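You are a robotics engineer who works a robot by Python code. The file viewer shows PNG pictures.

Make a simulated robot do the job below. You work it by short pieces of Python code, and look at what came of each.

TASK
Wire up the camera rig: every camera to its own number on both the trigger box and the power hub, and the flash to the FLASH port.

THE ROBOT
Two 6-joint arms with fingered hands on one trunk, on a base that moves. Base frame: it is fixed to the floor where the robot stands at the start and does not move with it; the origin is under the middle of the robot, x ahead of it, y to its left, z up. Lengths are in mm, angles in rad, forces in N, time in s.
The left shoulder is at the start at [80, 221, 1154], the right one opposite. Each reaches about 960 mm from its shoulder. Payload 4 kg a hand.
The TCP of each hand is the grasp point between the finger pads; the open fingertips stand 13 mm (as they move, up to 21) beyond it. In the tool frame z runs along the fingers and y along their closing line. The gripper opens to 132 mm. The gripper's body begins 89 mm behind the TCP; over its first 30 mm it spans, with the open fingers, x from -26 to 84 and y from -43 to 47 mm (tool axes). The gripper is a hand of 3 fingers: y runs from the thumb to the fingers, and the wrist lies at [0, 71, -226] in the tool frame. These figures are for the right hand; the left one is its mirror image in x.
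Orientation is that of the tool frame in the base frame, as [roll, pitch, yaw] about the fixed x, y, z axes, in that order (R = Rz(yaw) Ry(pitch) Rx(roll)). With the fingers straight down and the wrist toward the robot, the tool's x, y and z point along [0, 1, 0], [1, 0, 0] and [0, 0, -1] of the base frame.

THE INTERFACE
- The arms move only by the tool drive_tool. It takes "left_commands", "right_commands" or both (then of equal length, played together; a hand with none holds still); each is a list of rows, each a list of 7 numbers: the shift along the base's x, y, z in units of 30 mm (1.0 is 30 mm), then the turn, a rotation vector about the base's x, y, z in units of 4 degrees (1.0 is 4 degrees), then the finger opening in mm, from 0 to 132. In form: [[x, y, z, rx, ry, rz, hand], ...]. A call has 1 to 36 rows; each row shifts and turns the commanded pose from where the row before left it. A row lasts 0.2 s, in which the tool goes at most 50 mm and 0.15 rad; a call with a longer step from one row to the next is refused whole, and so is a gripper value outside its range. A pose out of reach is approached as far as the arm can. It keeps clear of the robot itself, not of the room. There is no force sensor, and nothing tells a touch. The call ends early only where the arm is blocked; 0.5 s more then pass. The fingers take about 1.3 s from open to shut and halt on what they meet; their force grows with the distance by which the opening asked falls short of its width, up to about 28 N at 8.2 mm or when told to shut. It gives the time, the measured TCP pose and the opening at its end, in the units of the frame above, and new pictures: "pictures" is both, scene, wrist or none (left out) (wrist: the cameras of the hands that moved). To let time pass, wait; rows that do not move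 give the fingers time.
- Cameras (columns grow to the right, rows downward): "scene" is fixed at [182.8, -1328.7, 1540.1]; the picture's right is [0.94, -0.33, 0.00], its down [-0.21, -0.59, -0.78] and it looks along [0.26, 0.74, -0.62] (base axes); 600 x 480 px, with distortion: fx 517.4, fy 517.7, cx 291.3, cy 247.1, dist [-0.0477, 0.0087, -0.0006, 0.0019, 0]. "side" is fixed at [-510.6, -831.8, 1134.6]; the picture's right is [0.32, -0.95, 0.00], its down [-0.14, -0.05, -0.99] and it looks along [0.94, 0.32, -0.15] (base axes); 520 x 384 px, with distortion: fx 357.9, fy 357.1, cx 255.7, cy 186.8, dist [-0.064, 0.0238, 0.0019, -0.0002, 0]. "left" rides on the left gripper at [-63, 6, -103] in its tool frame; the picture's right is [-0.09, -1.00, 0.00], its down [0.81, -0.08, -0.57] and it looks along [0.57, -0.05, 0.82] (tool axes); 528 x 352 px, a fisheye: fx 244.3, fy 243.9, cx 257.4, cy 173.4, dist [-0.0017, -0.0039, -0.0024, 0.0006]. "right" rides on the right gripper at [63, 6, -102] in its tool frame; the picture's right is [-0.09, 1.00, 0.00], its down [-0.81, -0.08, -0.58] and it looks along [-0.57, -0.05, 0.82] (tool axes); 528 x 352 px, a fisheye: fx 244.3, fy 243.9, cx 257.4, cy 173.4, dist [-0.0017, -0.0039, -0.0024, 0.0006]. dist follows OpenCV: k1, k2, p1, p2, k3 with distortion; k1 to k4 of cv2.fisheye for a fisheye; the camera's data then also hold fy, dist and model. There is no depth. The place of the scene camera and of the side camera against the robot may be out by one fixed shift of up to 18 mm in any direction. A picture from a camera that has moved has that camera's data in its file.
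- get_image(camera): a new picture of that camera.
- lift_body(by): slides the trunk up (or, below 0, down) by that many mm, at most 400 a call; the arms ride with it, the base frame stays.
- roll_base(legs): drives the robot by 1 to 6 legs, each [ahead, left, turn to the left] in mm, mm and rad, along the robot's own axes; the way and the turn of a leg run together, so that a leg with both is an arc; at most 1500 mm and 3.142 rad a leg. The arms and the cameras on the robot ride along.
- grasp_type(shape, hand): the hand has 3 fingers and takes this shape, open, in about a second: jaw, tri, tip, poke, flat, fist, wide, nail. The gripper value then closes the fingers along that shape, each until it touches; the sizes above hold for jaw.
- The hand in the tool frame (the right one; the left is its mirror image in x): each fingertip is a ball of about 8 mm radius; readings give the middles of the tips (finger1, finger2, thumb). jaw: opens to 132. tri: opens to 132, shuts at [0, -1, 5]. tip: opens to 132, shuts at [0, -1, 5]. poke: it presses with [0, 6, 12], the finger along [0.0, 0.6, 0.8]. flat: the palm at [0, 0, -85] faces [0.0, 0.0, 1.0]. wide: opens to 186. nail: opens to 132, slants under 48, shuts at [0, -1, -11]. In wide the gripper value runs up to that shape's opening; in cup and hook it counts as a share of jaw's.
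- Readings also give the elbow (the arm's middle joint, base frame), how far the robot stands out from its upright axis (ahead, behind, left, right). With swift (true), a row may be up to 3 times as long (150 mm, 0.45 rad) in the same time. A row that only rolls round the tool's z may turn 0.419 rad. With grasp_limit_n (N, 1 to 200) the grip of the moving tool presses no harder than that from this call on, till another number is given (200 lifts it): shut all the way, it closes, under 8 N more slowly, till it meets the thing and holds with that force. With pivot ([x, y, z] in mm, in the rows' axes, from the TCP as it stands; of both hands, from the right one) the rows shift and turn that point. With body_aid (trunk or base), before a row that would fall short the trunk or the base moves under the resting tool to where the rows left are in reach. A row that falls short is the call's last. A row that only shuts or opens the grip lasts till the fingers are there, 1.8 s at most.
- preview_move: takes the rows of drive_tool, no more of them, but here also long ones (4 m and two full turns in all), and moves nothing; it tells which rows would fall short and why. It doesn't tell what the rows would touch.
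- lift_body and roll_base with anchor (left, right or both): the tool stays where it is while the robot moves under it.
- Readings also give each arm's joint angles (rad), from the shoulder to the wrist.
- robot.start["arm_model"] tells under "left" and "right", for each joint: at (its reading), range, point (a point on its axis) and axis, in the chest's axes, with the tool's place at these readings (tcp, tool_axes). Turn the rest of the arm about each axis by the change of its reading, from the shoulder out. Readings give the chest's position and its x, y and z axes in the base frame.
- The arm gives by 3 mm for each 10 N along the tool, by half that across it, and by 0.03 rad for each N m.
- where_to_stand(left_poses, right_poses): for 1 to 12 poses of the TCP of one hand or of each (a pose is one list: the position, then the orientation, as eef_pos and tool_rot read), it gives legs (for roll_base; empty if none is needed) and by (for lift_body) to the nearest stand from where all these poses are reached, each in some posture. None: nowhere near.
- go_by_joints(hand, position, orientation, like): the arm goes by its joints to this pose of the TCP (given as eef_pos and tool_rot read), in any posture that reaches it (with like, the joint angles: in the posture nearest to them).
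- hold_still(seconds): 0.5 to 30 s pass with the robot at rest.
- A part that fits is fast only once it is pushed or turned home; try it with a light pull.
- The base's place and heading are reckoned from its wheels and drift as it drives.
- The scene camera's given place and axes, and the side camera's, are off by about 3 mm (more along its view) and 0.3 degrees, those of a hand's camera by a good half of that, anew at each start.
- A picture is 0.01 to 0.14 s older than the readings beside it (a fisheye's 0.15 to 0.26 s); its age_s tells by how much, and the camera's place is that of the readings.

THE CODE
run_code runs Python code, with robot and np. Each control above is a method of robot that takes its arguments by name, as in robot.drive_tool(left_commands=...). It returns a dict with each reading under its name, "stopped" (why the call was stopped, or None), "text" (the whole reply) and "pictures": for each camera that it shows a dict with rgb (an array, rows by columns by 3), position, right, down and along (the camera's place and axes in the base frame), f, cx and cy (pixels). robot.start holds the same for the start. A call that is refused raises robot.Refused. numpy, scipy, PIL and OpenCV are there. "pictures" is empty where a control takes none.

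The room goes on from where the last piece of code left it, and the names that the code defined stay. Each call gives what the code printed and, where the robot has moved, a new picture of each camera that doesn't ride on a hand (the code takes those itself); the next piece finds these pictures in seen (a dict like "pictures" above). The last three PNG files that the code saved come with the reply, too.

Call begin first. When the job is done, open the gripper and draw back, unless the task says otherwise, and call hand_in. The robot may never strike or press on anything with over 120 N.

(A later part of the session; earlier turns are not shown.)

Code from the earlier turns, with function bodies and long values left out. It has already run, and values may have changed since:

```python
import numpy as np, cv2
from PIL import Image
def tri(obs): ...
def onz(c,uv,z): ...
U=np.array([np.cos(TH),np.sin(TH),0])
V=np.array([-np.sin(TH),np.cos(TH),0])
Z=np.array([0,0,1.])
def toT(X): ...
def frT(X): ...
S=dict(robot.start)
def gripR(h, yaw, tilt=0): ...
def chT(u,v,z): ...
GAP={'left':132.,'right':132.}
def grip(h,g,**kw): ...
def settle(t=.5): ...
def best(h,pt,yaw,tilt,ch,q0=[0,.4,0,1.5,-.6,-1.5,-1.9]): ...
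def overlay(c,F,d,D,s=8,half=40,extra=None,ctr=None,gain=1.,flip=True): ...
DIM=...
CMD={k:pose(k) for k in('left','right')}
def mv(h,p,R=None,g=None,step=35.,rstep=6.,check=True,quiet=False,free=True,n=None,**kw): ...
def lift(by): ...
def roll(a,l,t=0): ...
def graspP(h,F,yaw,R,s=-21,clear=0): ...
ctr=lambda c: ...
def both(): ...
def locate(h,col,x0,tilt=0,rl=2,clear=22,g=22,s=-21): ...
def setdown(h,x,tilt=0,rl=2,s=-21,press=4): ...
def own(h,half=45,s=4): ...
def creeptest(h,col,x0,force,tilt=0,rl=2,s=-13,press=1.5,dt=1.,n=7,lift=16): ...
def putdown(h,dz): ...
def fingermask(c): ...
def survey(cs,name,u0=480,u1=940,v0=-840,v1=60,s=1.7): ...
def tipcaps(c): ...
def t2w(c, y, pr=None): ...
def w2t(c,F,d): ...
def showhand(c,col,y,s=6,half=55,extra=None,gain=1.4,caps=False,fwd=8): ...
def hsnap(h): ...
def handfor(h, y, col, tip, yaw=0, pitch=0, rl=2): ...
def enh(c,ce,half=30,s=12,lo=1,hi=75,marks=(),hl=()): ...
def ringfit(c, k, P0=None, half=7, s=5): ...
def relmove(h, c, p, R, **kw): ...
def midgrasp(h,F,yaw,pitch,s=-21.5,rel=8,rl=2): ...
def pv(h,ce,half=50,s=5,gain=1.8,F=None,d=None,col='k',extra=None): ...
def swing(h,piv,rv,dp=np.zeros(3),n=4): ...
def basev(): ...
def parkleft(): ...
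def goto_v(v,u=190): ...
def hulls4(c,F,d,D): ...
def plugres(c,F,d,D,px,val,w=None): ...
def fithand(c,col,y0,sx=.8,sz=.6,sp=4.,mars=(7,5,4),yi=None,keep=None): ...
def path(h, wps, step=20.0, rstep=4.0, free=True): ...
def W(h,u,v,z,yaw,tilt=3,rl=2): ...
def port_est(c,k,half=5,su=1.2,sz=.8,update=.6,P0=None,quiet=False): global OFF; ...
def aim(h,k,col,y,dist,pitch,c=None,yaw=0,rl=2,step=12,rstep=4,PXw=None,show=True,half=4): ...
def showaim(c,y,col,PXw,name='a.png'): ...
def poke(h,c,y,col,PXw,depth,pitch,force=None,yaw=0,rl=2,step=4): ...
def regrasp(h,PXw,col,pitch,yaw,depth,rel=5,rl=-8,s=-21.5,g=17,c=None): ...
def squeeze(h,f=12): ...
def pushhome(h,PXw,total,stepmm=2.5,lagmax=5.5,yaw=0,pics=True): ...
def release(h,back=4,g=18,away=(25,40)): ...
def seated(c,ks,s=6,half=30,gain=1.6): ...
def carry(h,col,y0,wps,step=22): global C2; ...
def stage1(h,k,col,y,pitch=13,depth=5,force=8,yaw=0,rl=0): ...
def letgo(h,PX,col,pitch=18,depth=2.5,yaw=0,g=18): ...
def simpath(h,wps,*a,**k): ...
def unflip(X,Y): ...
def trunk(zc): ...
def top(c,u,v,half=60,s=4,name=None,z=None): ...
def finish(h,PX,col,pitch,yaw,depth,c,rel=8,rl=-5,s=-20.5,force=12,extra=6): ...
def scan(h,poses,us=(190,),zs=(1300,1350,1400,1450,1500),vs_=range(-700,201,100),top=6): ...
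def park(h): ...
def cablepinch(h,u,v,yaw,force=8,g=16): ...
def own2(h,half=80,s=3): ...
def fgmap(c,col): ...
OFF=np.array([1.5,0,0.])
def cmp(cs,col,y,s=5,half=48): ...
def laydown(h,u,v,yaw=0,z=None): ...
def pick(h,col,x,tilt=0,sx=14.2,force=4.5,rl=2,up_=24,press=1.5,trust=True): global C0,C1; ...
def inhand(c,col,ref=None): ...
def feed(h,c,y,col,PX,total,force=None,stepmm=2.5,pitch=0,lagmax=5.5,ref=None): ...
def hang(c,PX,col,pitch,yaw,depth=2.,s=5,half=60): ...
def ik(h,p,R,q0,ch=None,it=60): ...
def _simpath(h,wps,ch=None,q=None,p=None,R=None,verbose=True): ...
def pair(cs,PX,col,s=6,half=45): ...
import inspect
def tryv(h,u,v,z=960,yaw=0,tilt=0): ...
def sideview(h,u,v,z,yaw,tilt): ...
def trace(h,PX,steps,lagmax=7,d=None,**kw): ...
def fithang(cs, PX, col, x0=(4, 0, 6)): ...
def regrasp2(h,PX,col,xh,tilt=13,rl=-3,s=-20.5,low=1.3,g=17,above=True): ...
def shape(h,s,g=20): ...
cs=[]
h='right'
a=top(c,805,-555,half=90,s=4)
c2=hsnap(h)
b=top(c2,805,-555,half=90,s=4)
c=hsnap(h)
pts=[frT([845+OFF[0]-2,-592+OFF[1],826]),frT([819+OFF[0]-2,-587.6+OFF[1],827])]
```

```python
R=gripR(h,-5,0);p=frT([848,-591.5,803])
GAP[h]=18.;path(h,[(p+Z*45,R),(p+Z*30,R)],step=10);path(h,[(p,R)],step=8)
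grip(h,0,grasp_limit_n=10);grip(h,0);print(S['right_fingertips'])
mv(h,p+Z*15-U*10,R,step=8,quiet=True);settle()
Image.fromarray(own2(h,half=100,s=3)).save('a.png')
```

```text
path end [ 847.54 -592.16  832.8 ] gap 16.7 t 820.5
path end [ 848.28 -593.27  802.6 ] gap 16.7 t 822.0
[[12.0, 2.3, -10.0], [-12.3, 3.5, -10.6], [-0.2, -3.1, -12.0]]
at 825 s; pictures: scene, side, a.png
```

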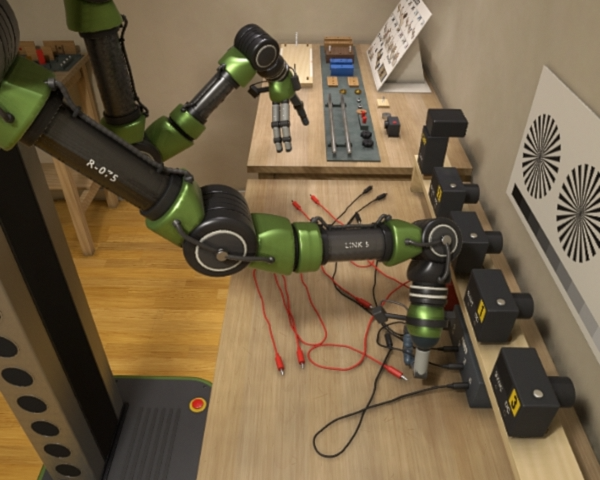

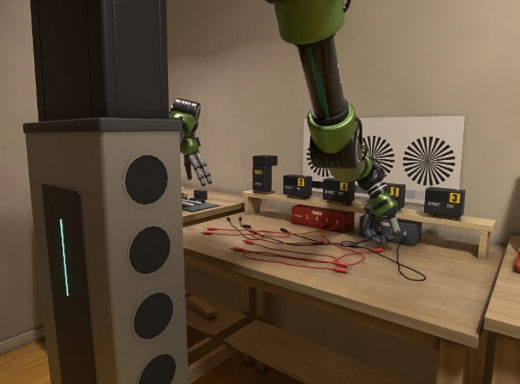

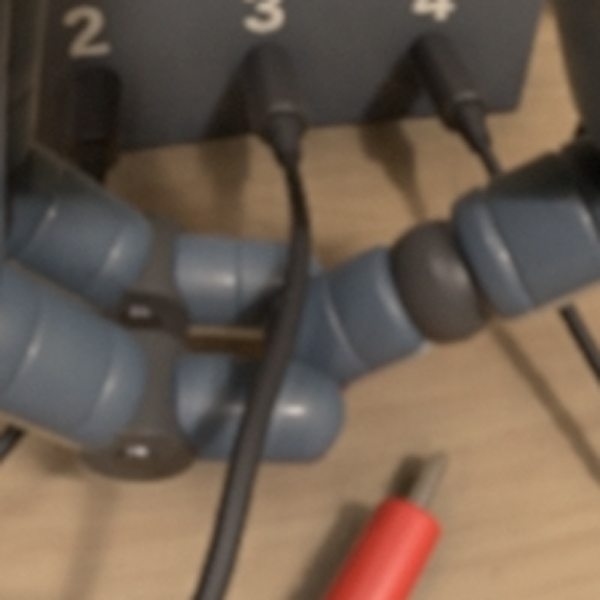

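```python
def scenecrop(name,box=(230,170,560,470),s=3):
    im=robot.get_image(camera='scene');im=im['pictures']['scene']['rgb'] if 'pictures' in im else im['rgb']
    Image.fromarray(im).crop(box).resize(((box[2]-box[0])*s,(box[3]-box[1])*s),Image.BICUBIC).save(name)
path(h,[(frT([795,-600,825]),gripR(h,-5,0)),(frT([755,-640,832]),gripR(h,-15,0)),(frT([725,-690,836]),gripR(h,-25,0))],step=10,rstep=3)
settle();c=hsnap(h)
Image.fromarray(c['rgb'][::-1,::-1]).resize((1056,704),Image.BICUBIC).save('b.png')
```

```text
path end [ 726.09 -691.12  834.7 ] gap 0.0 t 831.4
at 832 s; pictures: scene, side, b.png
```

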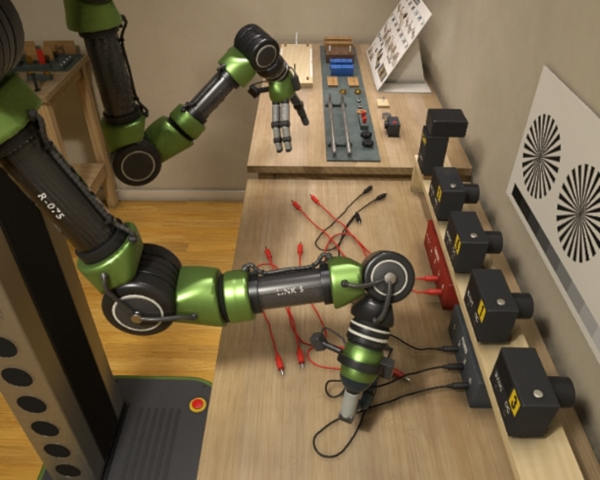

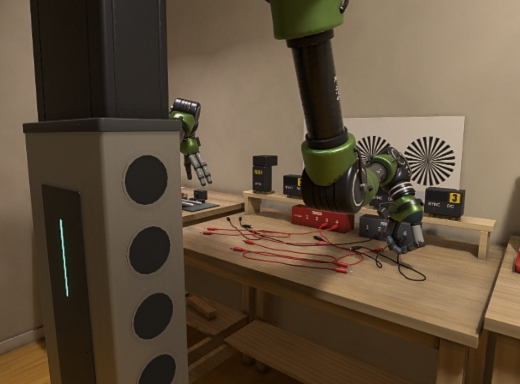

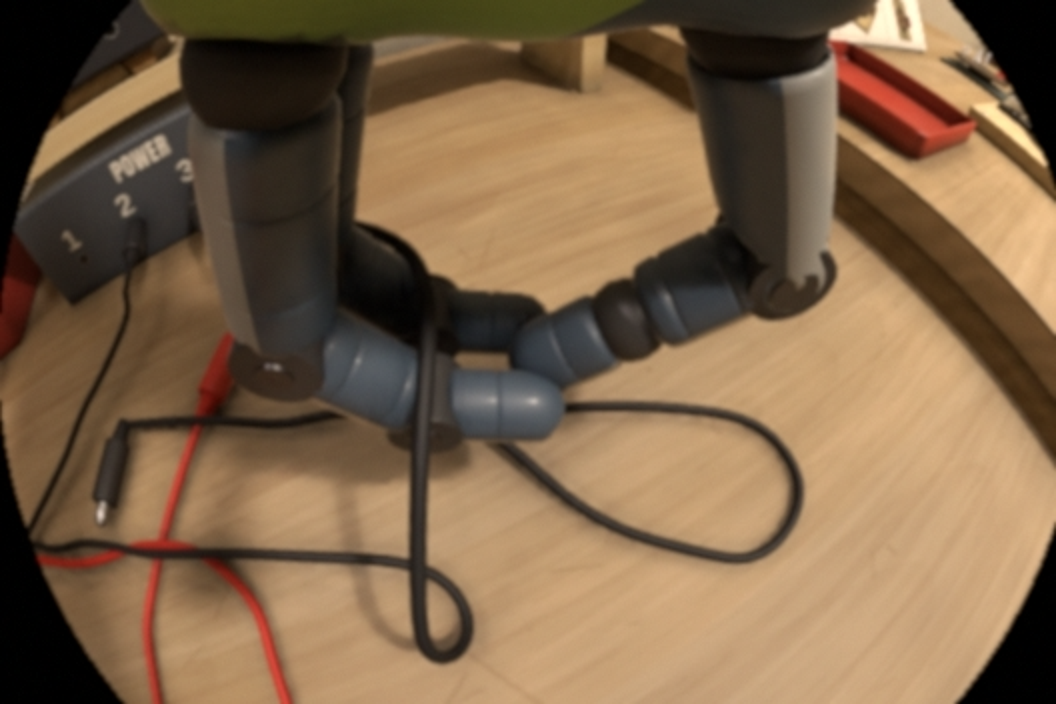

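```python
path(h,[(frT([715,-750,845]),gripR(h,-25,0)),(frT([705,-800,850]),gripR(h,-25,0))],step=10,rstep=3)
settle();c=hsnap(h)
Image.fromarray(c['rgb'][::-1,::-1]).resize((1056,704),Image.BICUBIC).save('b.png')
```

```text
path end [ 704.94 -800.56  849.3 ] gap 0.0 t 837.2
at 838 s; pictures: scene, side, b.png
```

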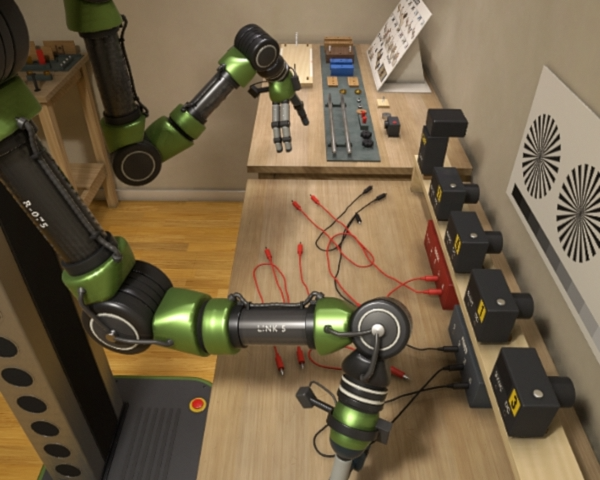

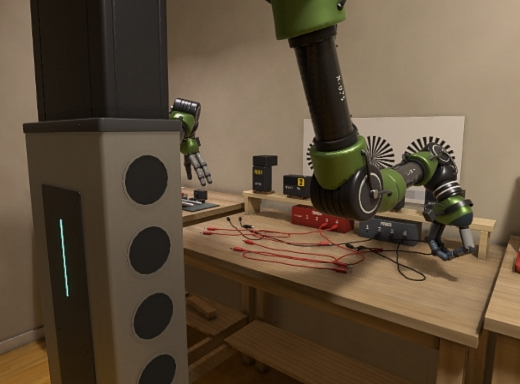

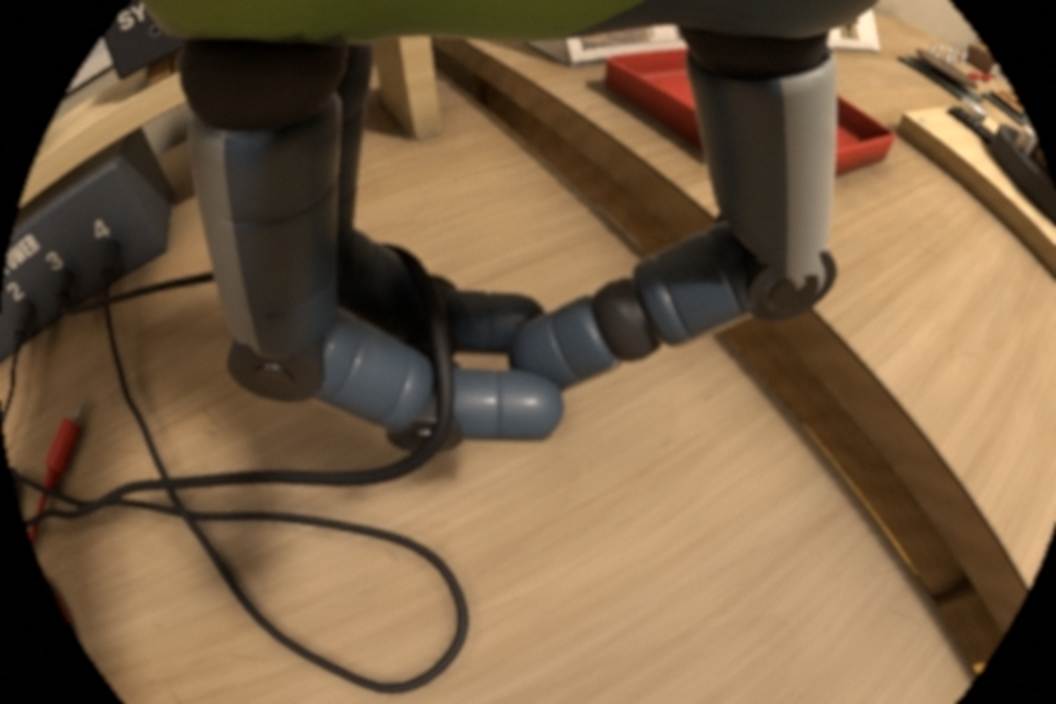

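```python
cs=[]
tryv('left',760,-430,z=920,yaw=-50,tilt=10)
top(cs[0],770,-540,half=150,s=3,name='a.png');
```

```text
at 843 s; pictures: scene, side, a.png
```

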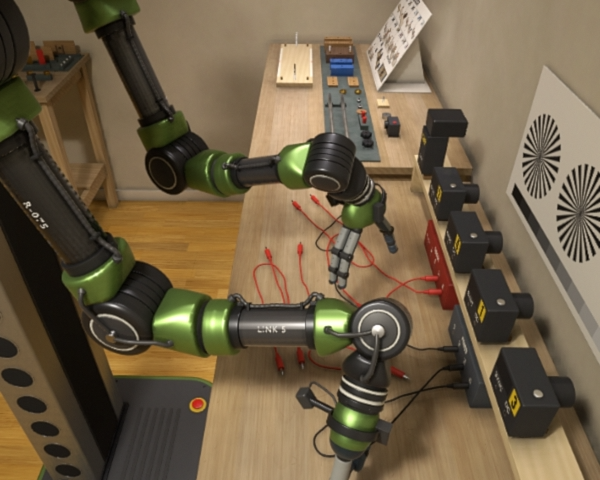

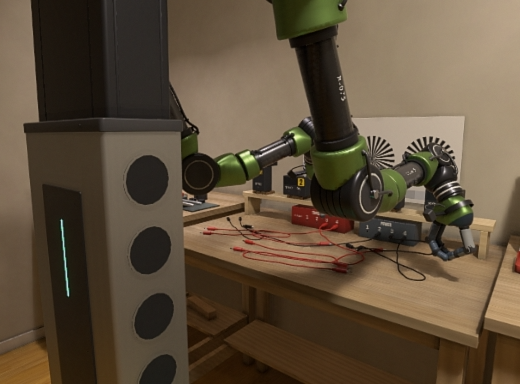

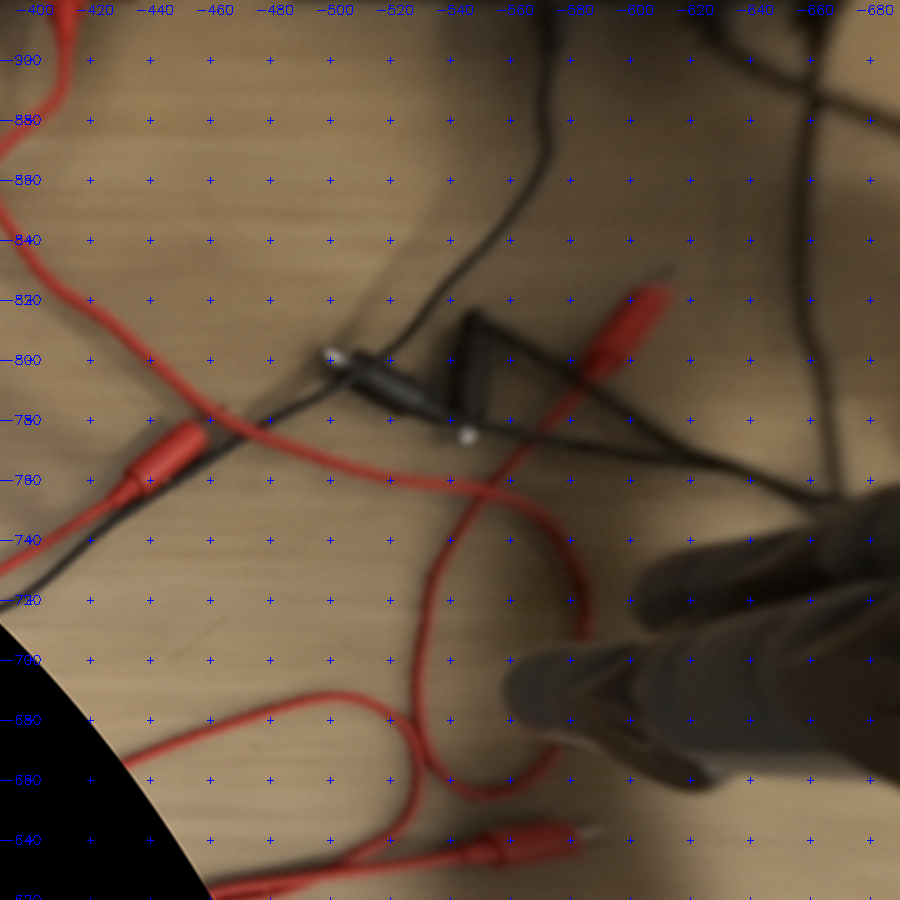

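```python
mv('left',frT([720,-200,990]),gripR('left',-30,10),quiet=True)
wps=[(frT([665,-820,870]),gripR(h,-25,0)),(frT([680,-810,980]),gripR(h,-25,10)),(frT([710,-790,1090]),gripR(h,-20,20))]
print(simpath(h,wps,verbose=False)[1:])
path(h,wps,step=12,rstep=3)
settle(1.);c=hsnap(h)
Image.fromarray(c['rgb'][::-1,::-1]).resize((1056,704),Image.BICUBIC).save('b.png')
```

```text
(np.float64(0.0), np.float64(0.08346071214854352))
Traceback (most recent call last):
  File "code155", line 5, in <module>
    path(h,wps,step=12,rstep=3)
    ~~~~^^^^^^^^^^^^^^^^^^^^^^^
  File "code58", line 5, in path
    if e>.01: raise Exception('unreachable path margin %.2f err %.3f %s'%(w,e,q[JI]))
              ^^^^^^^^^^^^^^^^^^^^^^^^^^^^^^^^^^^^^^^^^^^^^^^^^^^^^^^^^^^^^^^^^^^^^^^
Exception: unreachable path margin 0.00 err 0.083 [ 0.11  0.27  2.17 -0.9  -2.01 -1.82]
at 847 s; pictures: scene, side
```

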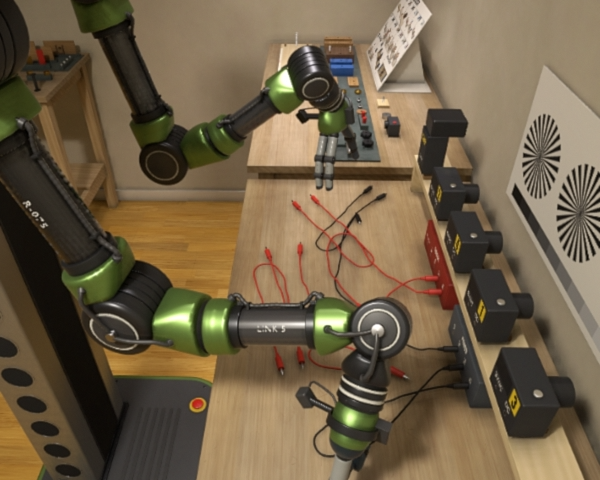

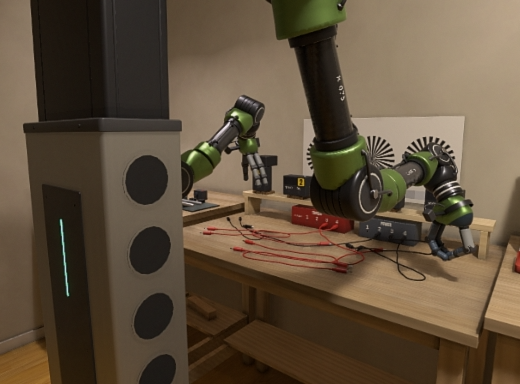

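```python
wps=[(frT([665,-830,870]),gripR(h,-25,5)),(frT([690,-820,980]),gripR(h,-25,22)),(frT([720,-800,1090]),gripR(h,-20,36))]
print(simpath(h,wps,verbose=False)[1:])
path(h,wps,step=12,rstep=3)
settle(1.);c=hsnap(h)
Image.fromarray(c['rgb'][::-1,::-1]).resize((1056,704),Image.BICUBIC).save('b.png')
```

```text
(np.float64(0.12566225605402148), np.float64(2.2319752387759325e-05))
path end [ 720.17 -799.86 1088.5 ] gap 0.0 t 855.0
at 856 s; pictures: scene, side, b.png
```

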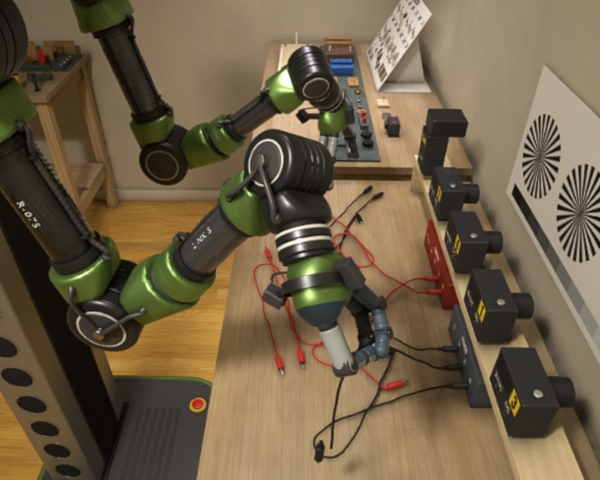

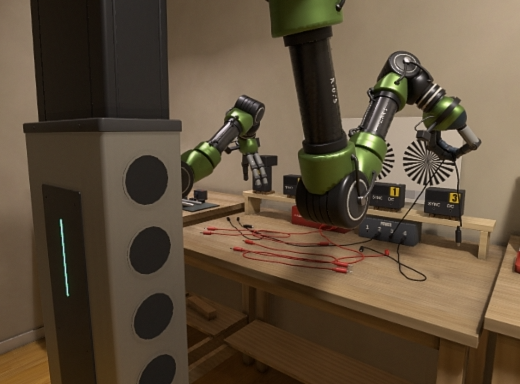

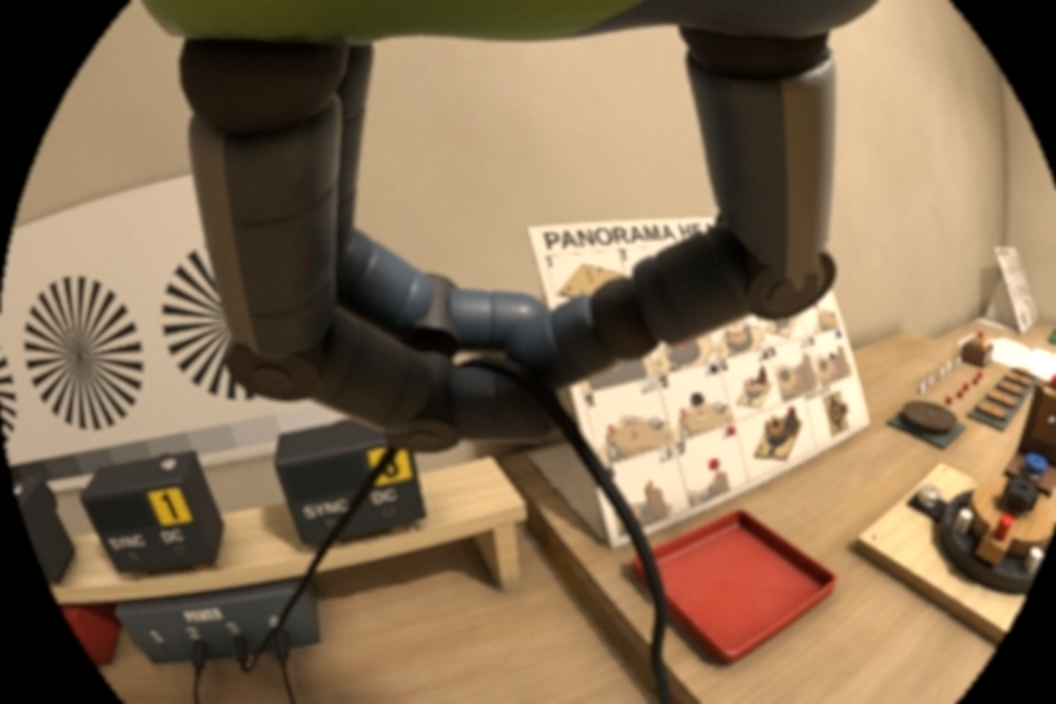

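```python
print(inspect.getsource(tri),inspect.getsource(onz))
a=seen['scene'];b=seen['side']
Image.fromarray(np.hstack([cv2.resize(a['rgb'][400:480,280:360],None,fx=6,fy=6,interpolation=cv2.INTER_CUBIC),cv2.resize(b['rgb'][190:270,420:500],None,fx=6,fy=6,interpolation=cv2.INTER_CUBIC)])).save('a.png')
try: print(toT(tri([a,b],[(319,451),(458.5,236)])[0]))
except Exception as e: print(e)
```

```text
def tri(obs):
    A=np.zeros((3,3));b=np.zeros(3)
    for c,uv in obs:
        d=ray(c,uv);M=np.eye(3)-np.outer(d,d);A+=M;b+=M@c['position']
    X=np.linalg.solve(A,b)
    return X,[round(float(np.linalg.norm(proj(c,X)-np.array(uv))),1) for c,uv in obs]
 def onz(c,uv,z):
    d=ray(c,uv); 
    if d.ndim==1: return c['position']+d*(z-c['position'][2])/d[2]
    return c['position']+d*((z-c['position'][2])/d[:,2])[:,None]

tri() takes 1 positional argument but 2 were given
at 856 s; pictures: a.png
```

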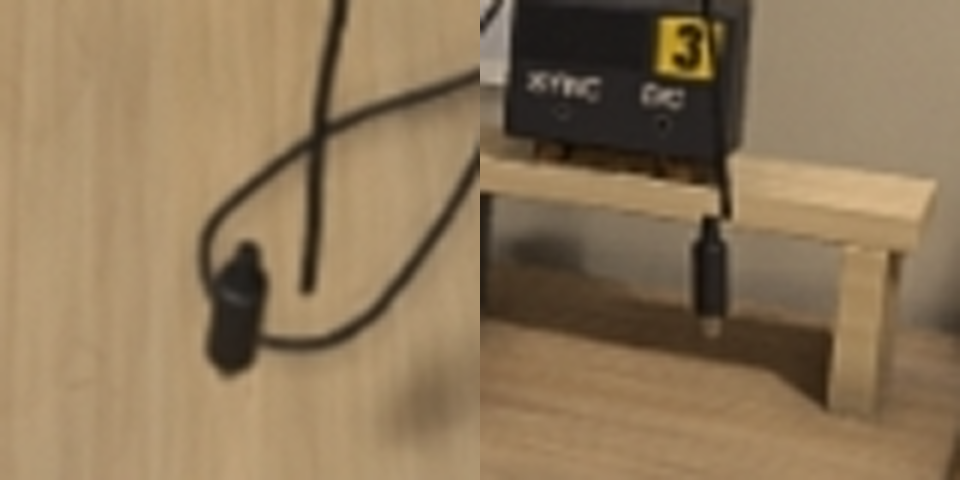

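```python
settle(3.)
def fix(n):
    r=robot.get_image(camera=n);return r['pictures'][n] if 'pictures' in r else r
a=fix('scene');b=fix('side')
Image.fromarray(np.hstack([cv2.resize(a['rgb'][400:480,280:360],None,fx=6,fy=6,interpolation=cv2.INTER_CUBIC),cv2.resize(b['rgb'][190:270,420:500],None,fx=6,fy=6,interpolation=cv2.INTER_CUBIC)])).save('a.png')
```

```text
at 861 s; pictures: scene, side, a.png
```

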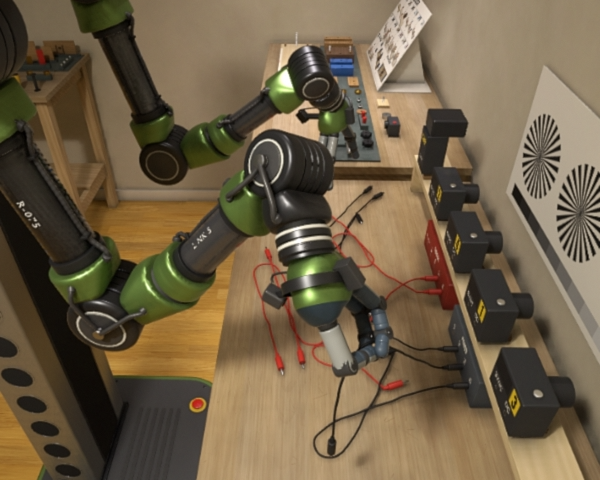

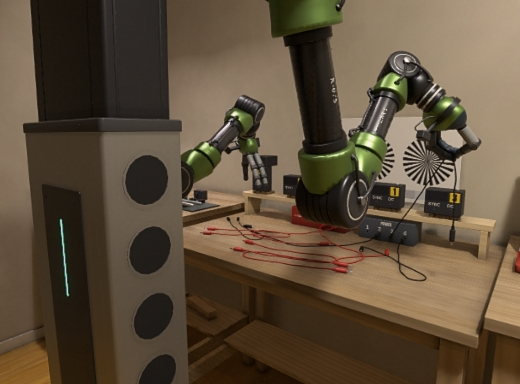

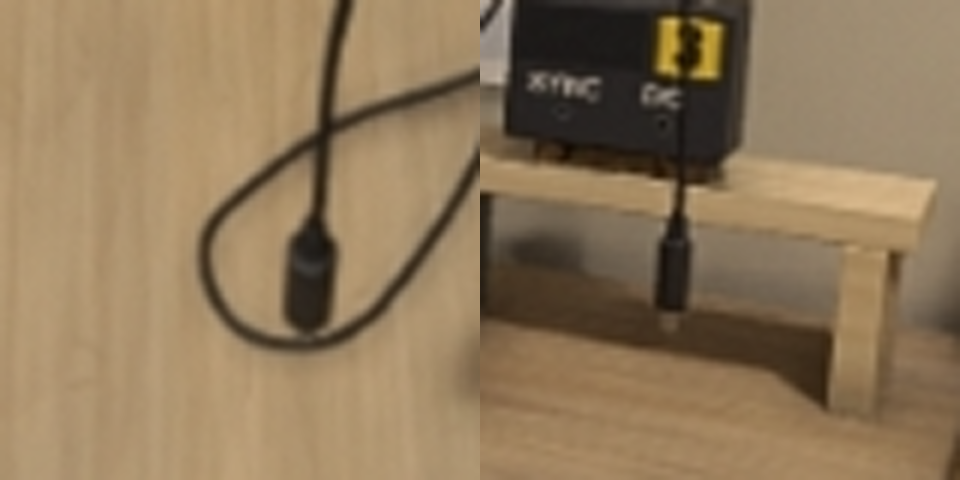

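```python
X,e=tri([(a,(331.2,446.8)),(b,(451.8,235.2))]);Xt=toT(X);print(Xt,e)
tcp=toT(CMD[h][0]);off=Xt-tcp;print(off)
# tip is 22 mm under the middle; aim the touch-down at (830,-800)
p1=np.array([825,-805,801+22+10])-off;print(p1)
wps=[(frT([p1[0],p1[1],1090]),gripR(h,-10,32)),(frT(p1),gripR(h,-10,26))]
print(simpath(h,wps,verbose=False)[1:])
```

```text
[ 681.97 -814.09  909.44] [0.8, 0.5]
[ -38.08  -14.14 -180.11]
[ 863.08 -790.86 1013.11]
(np.float64(0.1628163029385068), np.float64(1.5243493285325842e-05))
at 861 s; pictures: none, as the robot has not moved
```

```python
path(h,wps,step=10,rstep=2);settle(2.)
wps=[(frT([845,-792,995]),gripR(h,-10,24)),(frT([790,-795,960]),gripR(h,-10,18)),(frT([710,-800,890]),gripR(h,-15,8)),(frT([650,-803,830]),gripR(h,-20,0))]
print(simpath(h,wps,verbose=False)[1:])
path(h,wps,step=10,rstep=2);settle()
grip(h,60,grasp_limit_n=200);settle();c=hsnap(h)
Image.fromarray(c['rgb'][::-1,::-1]).resize((1056,704),Image.BICUBIC).save('b.png')
```

```text
path end [ 861.54 -791.7  1013.  ] gap 0.0 t 869.2
(np.float64(0.19479119026572267), np.float64(5.9040102764249456e-06))
path end [ 647.84 -803.54  828.5 ] gap 0.0 t 877.8
at 880 s; pictures: scene, side, b.png
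```

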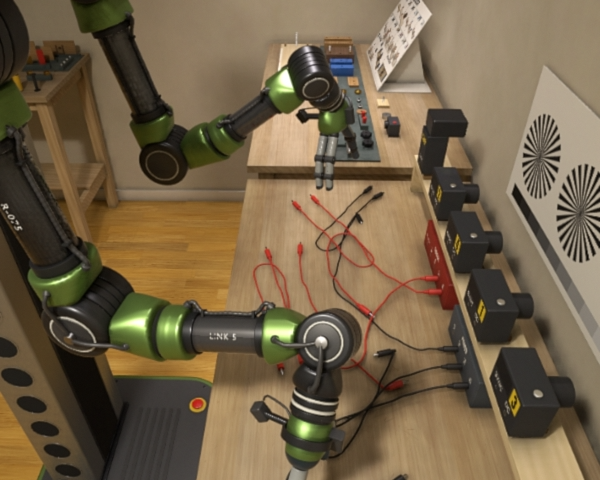

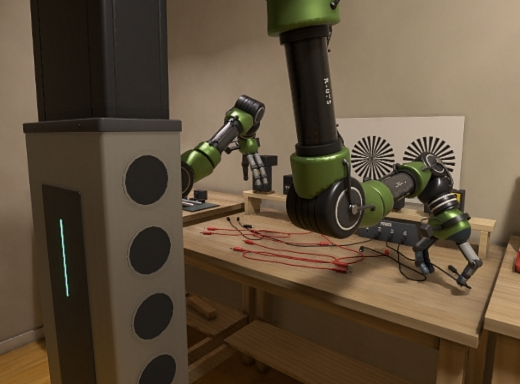

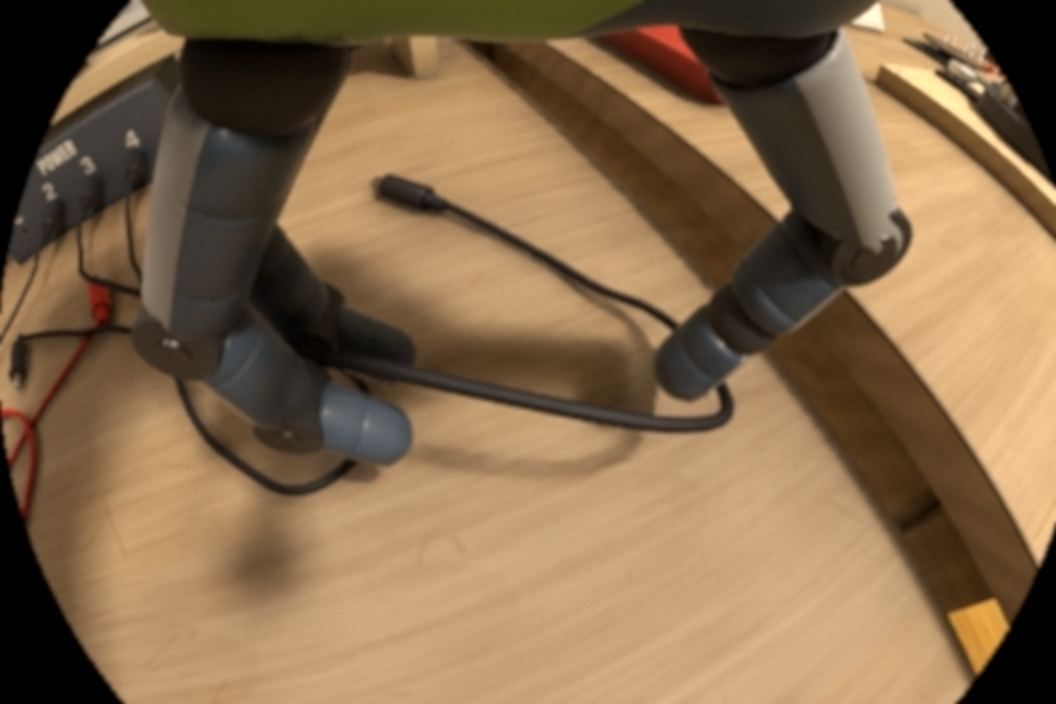

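```python
grip(h,110);p,R=CMD[h]
path(h,[(p+Z*50,R)],step=8);settle();c=hsnap(h)
mv(h,frT([740,-780,900]),gripR(h,10,0),quiet=True);settle();c2=hsnap(h)
Image.fromarray(np.hstack([c['rgb'][::-1,::-1],c2['rgb'][::-1,::-1]])).save('b.png')
```

```text
path end [ 648.24 -803.18  878.7 ] gap 109.9 t 885.3
at 888 s; pictures: scene, side, b.png
```

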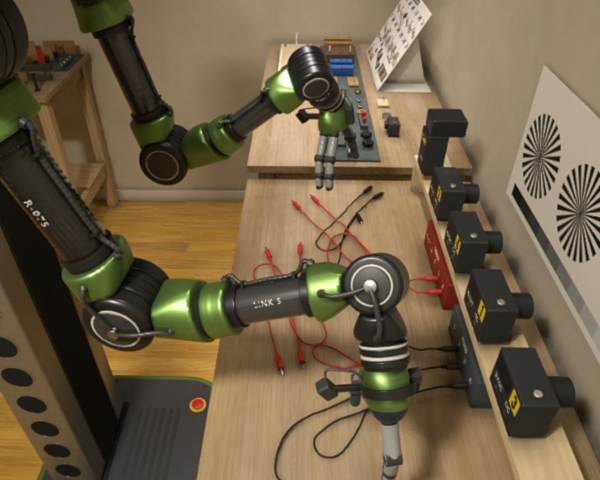

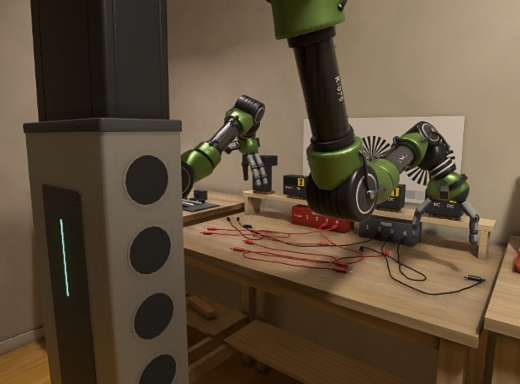

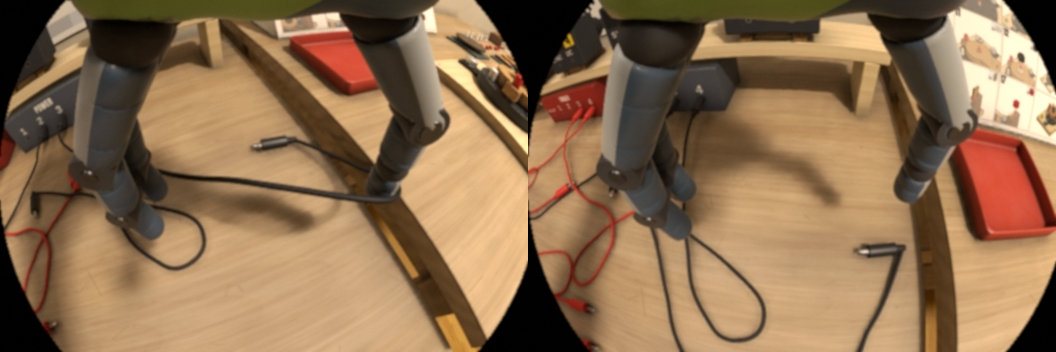

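```python
print(S['stands out'])
mv(h,frT([640,-860,960]),gripR(h,-20,0),quiet=True);settle();c3=hsnap(h)
survey([c2,c3],'a.png',u0=440,u1=900,v0=-1050,v1=-500,s=2);
print(toT(onz(b,(484.5,317),801)),toT(onz(b,(478,338),801)))
for vb in(-560,-650,-750,-800):
    print(vb,[round(best('right',[735,-860,800],yw,0,chT(190,vb,1400),[0,.6,0,1.2,-.6,-1.5,-1.6-np.radians(yw)*.7])[0],2) for yw in(0,60,90,105)])
```

```text
[596.0, 290.0, 313.0, 423.0]
[ 543.81 -905.28  801.  ] [ 457.67 -906.    801.  ]
-560 [np.float64(0.41), np.float64(0.34), -1, -1]
-650 [np.float64(0.29), np.float64(0.58), -1, -1]
-750 [np.float64(0.19), np.float64(0.79), np.float64(0.18), -1]
-800 [np.float64(0.16), np.float64(0.75), np.float64(0.31), -1]
at 890 s; pictures: scene, side, a.png
```

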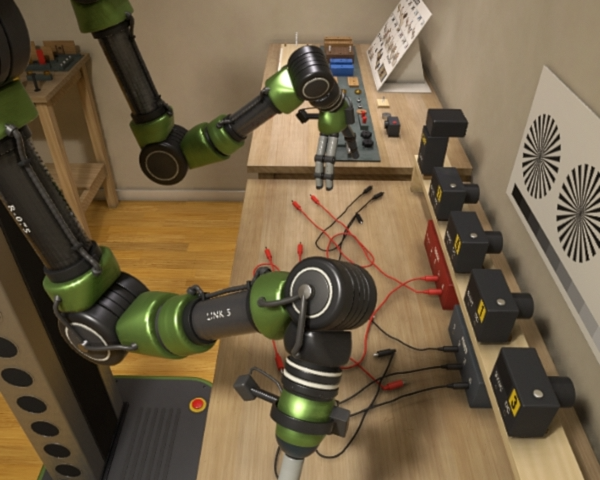

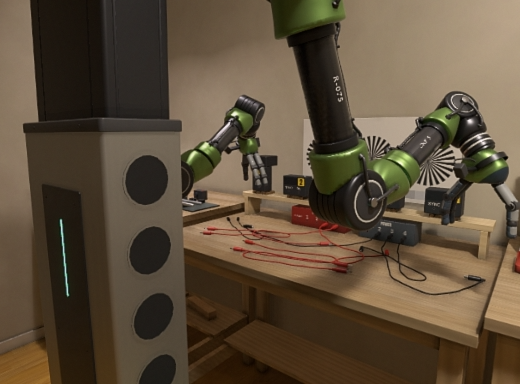

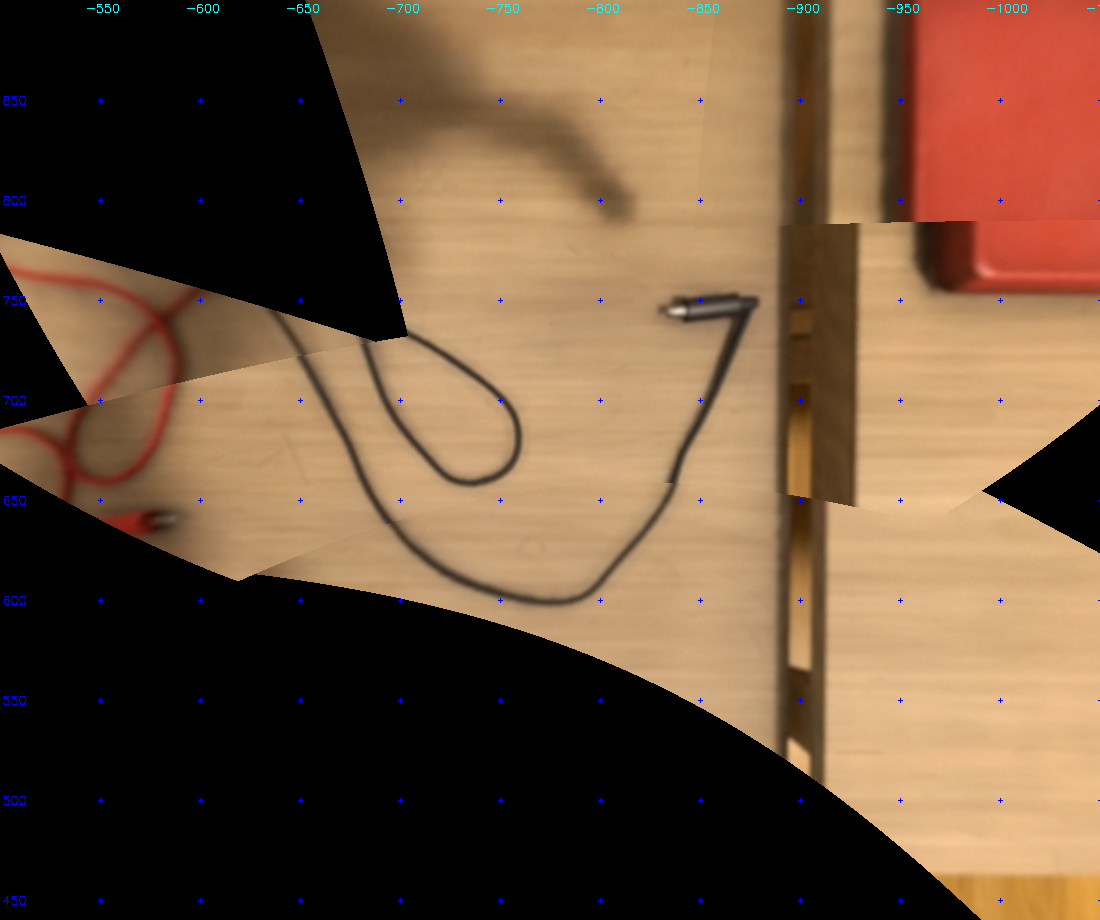

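```python
cablepinch(h,665,-837,-20)
print(S['right_fingertips'])
p,R=CMD[h]
path(h,[(p+Z*6,R),(p+Z*6-U*50+V*22,R),(p+Z*6-U*95+V*26,gripR(h,-8,0))],step=8,rstep=3)
p,R=CMD[h];mv(h,p-Z*5,R,quiet=True);grip(h,24,grasp_limit_n=200);mv(h,p+Z*30,R,step=10,quiet=True)
mv(h,frT([680,-830,870]),gripR(h,0,0),quiet=True,g=60);settle();c=hsnap(h)
top(c,690,-820,half=90,s=4,name='a.png');
```

```text
right at [ 665.23 -837.28  798.2 ] err [-0.07 -1.1   0.01] [-0.38  0.26  0.12] gap 16.1 t 893.6
[[11.8, 4.4, -11.5], [-12.5, 5.2, -12.3], [-0.3, -6.1, -12.9]]
path end [ 569.93 -810.28  805.  ] gap 0.0 t 898.1
at 903 s; pictures: scene, side, a.png
```

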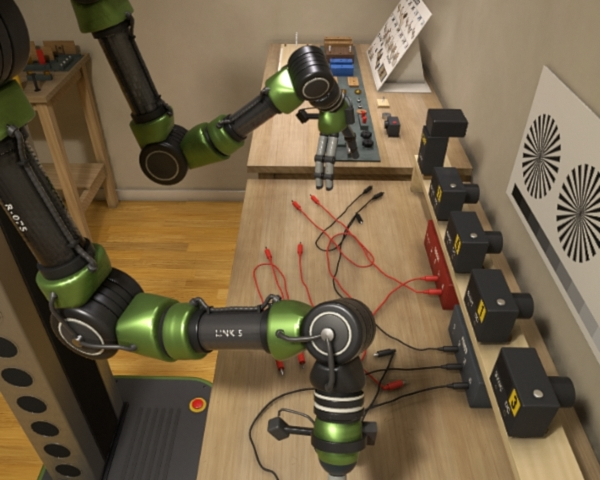

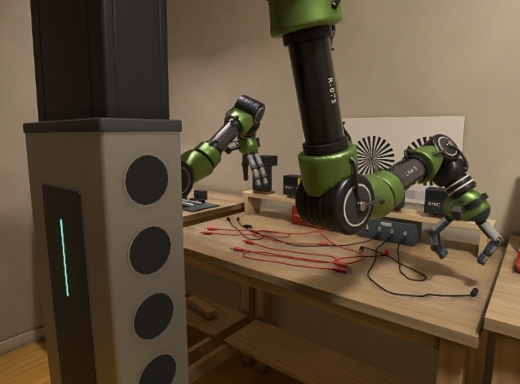

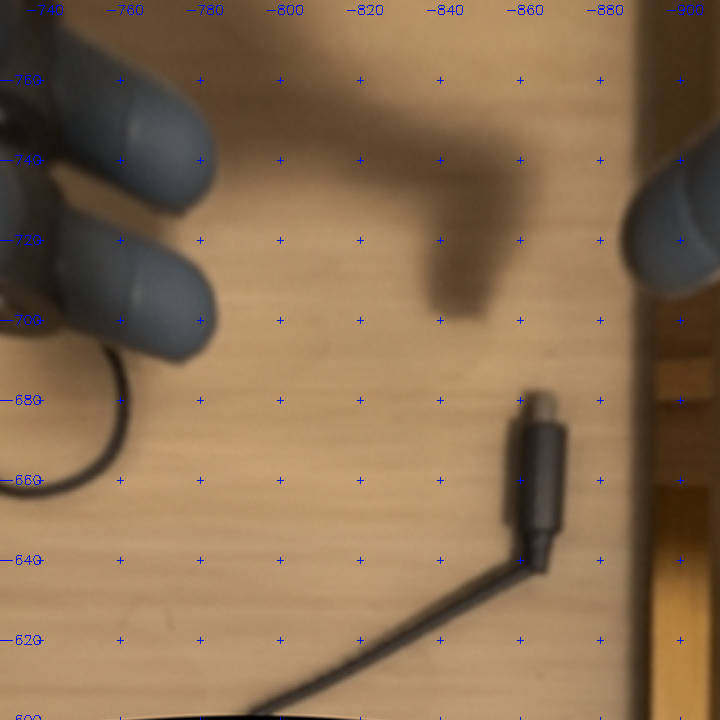

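```python
mv(h,frT([610,-800,870]),gripR(h,-25,0),quiet=True,g=40);settle();c=hsnap(h)
top(c,620,-800,half=90,s=4,name='a.png');
for yw in(-30,-40,-50,-60): print(yw,simpath(h,[(frT([610,-808,800]),gripR(h,yw,0))],verbose=False)[1:])
```

```text
-30 (np.float64(0.11214617379030356), np.float64(1.7649618109531484e-05))
-40 (np.float64(0.06057712608492061), np.float64(2.866492603548266e-05))
-50 (np.float64(0.0), np.float64(0.018974516835582104))
-60 (np.float64(0.0), np.float64(0.09133829040230569))
at 905 s; pictures: scene, side, a.png
```

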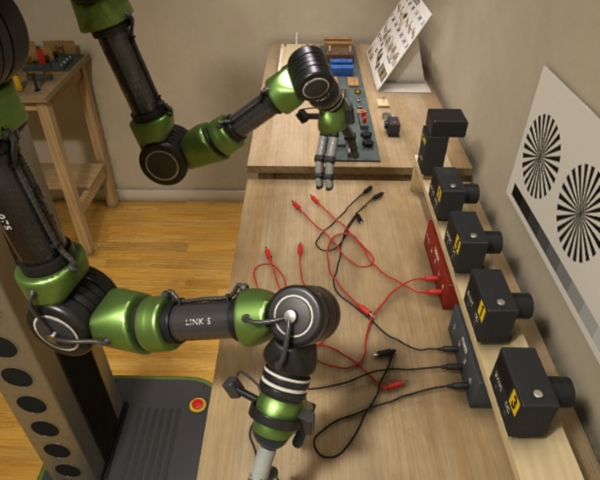

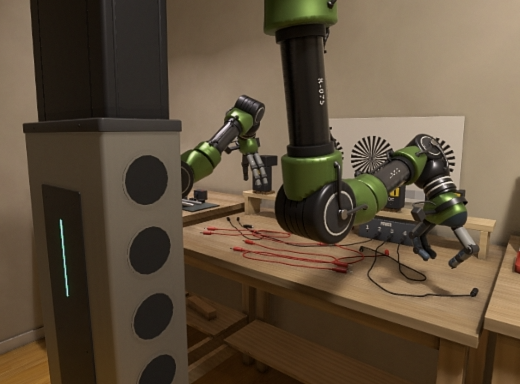

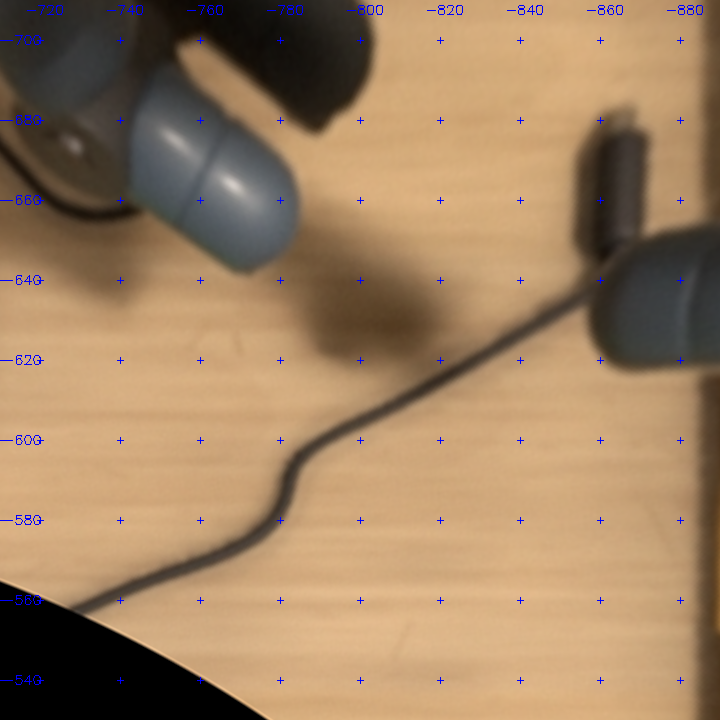

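```python
cablepinch(h,588,-781,-18,force=5)
p,R=CMD[h]
path(h,[(p+Z*20+V*10,R),(frT([600,-750,900]),gripR(h,0,5)),(frT([700,-765,920]),gripR(h,35,5))],step=12,rstep=3);settle(1.5)
c=hsnap(h);Image.fromarray(c['rgb'][::-1,::-1]).save('b.png')
```

```text
right at [ 587.59 -779.39  798.5 ] err [-0.68  0.77  0.31] [-0.14 -0.08 -0.11] gap 15.6 t 907.6
path end [ 700.53 -764.94  919.2 ] gap 0.0 t 914.1
at 916 s; pictures: scene, side, b.png
```

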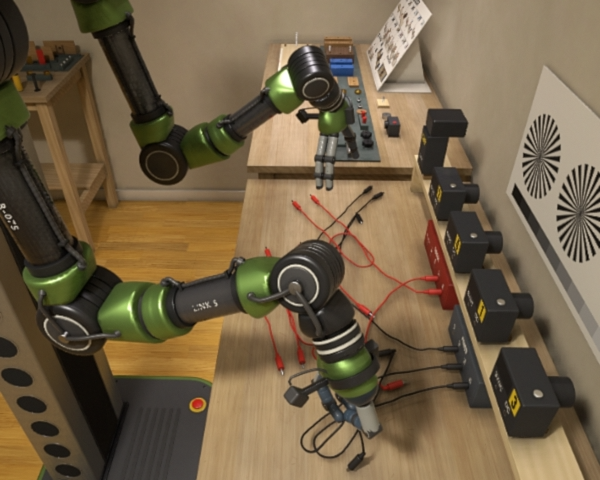

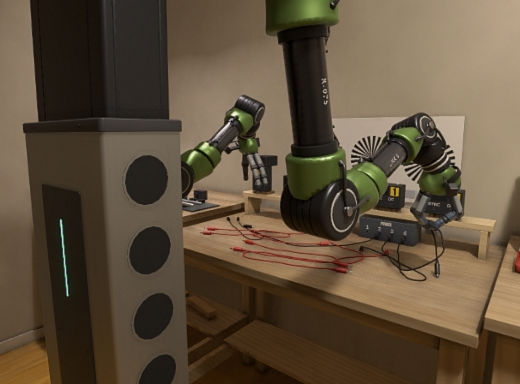

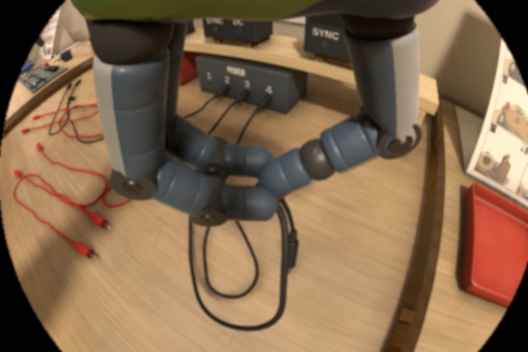

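```python
path(h,[(frT([760,-770,945]),gripR(h,25,5)),(frT([835,-780,945]),gripR(h,20,8))],step=12,rstep=3);settle(2.)
path(h,[(frT([825,-782,915]),gripR(h,20,6)),(frT([780,-785,875]),gripR(h,20,3)),(frT([735,-788,830]),gripR(h,20,0)),(frT([705,-790,803]),gripR(h,20,0))],step=10,rstep=3)
grip(h,24,grasp_limit_n=200);p,R=CMD[h];mv(h,p+Z*30,R,step=10,quiet=True)
mv(h,frT([780,-790,870]),gripR(h,0,0),quiet=True,g=70);settle();c=hsnap(h)
top(c,790,-780,half=90,s=4,name='a.png');
```

```text
path end [ 836.24 -780.37  944.4 ] gap 0.0 t 918.7
path end [ 704.36 -789.35  804.2 ] gap 0.0 t 925.8
at 930 s; pictures: scene, side, a.png
```

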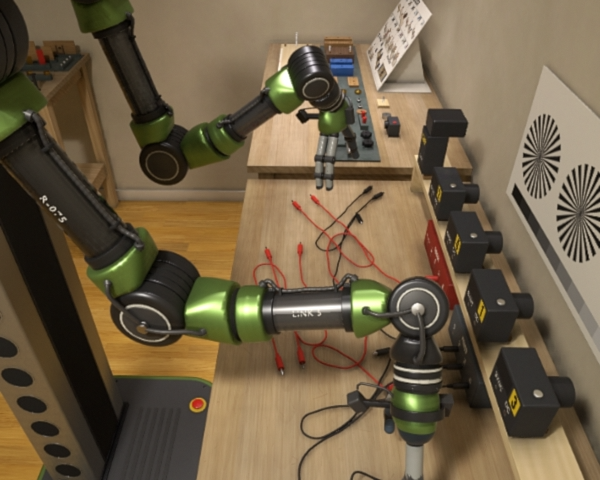

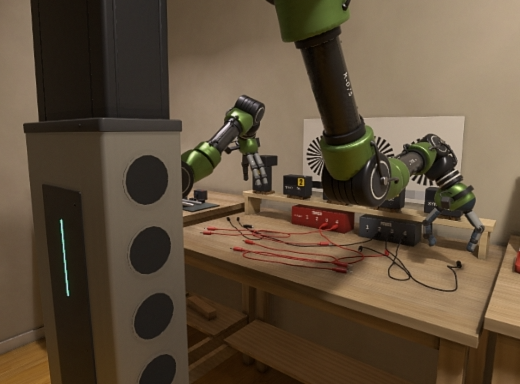

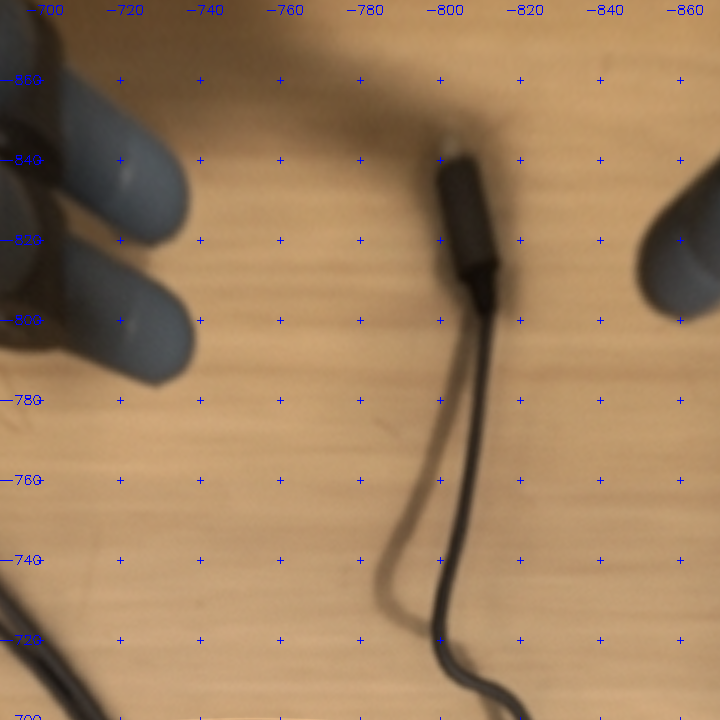

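```python
x,img=locate(h,'k',[838,-804,12],g=18,s=-15)
Image.fromarray(img).save('a.png')
for tl in(0,4,8): print(tl,simpath(h,[W(h,820,-780,930,0,8),W(h,860,-762,930,0,tl),W(h,900,-762,918,0,tl)],verbose=False)[1:])
```

```text
plug [ 841.31 -790.88  806.72   51.37    0.08] 0.65
0 (np.float64(0.29538950472887726), np.float64(8.719771401378021e-05))
4 (np.float64(0.3223047508660186), np.float64(8.18979167880689e-05))
8 (np.float64(0.3288807602069028), np.float64(8.18979167880689e-05))
at 934 s; pictures: scene, side, a.png
```

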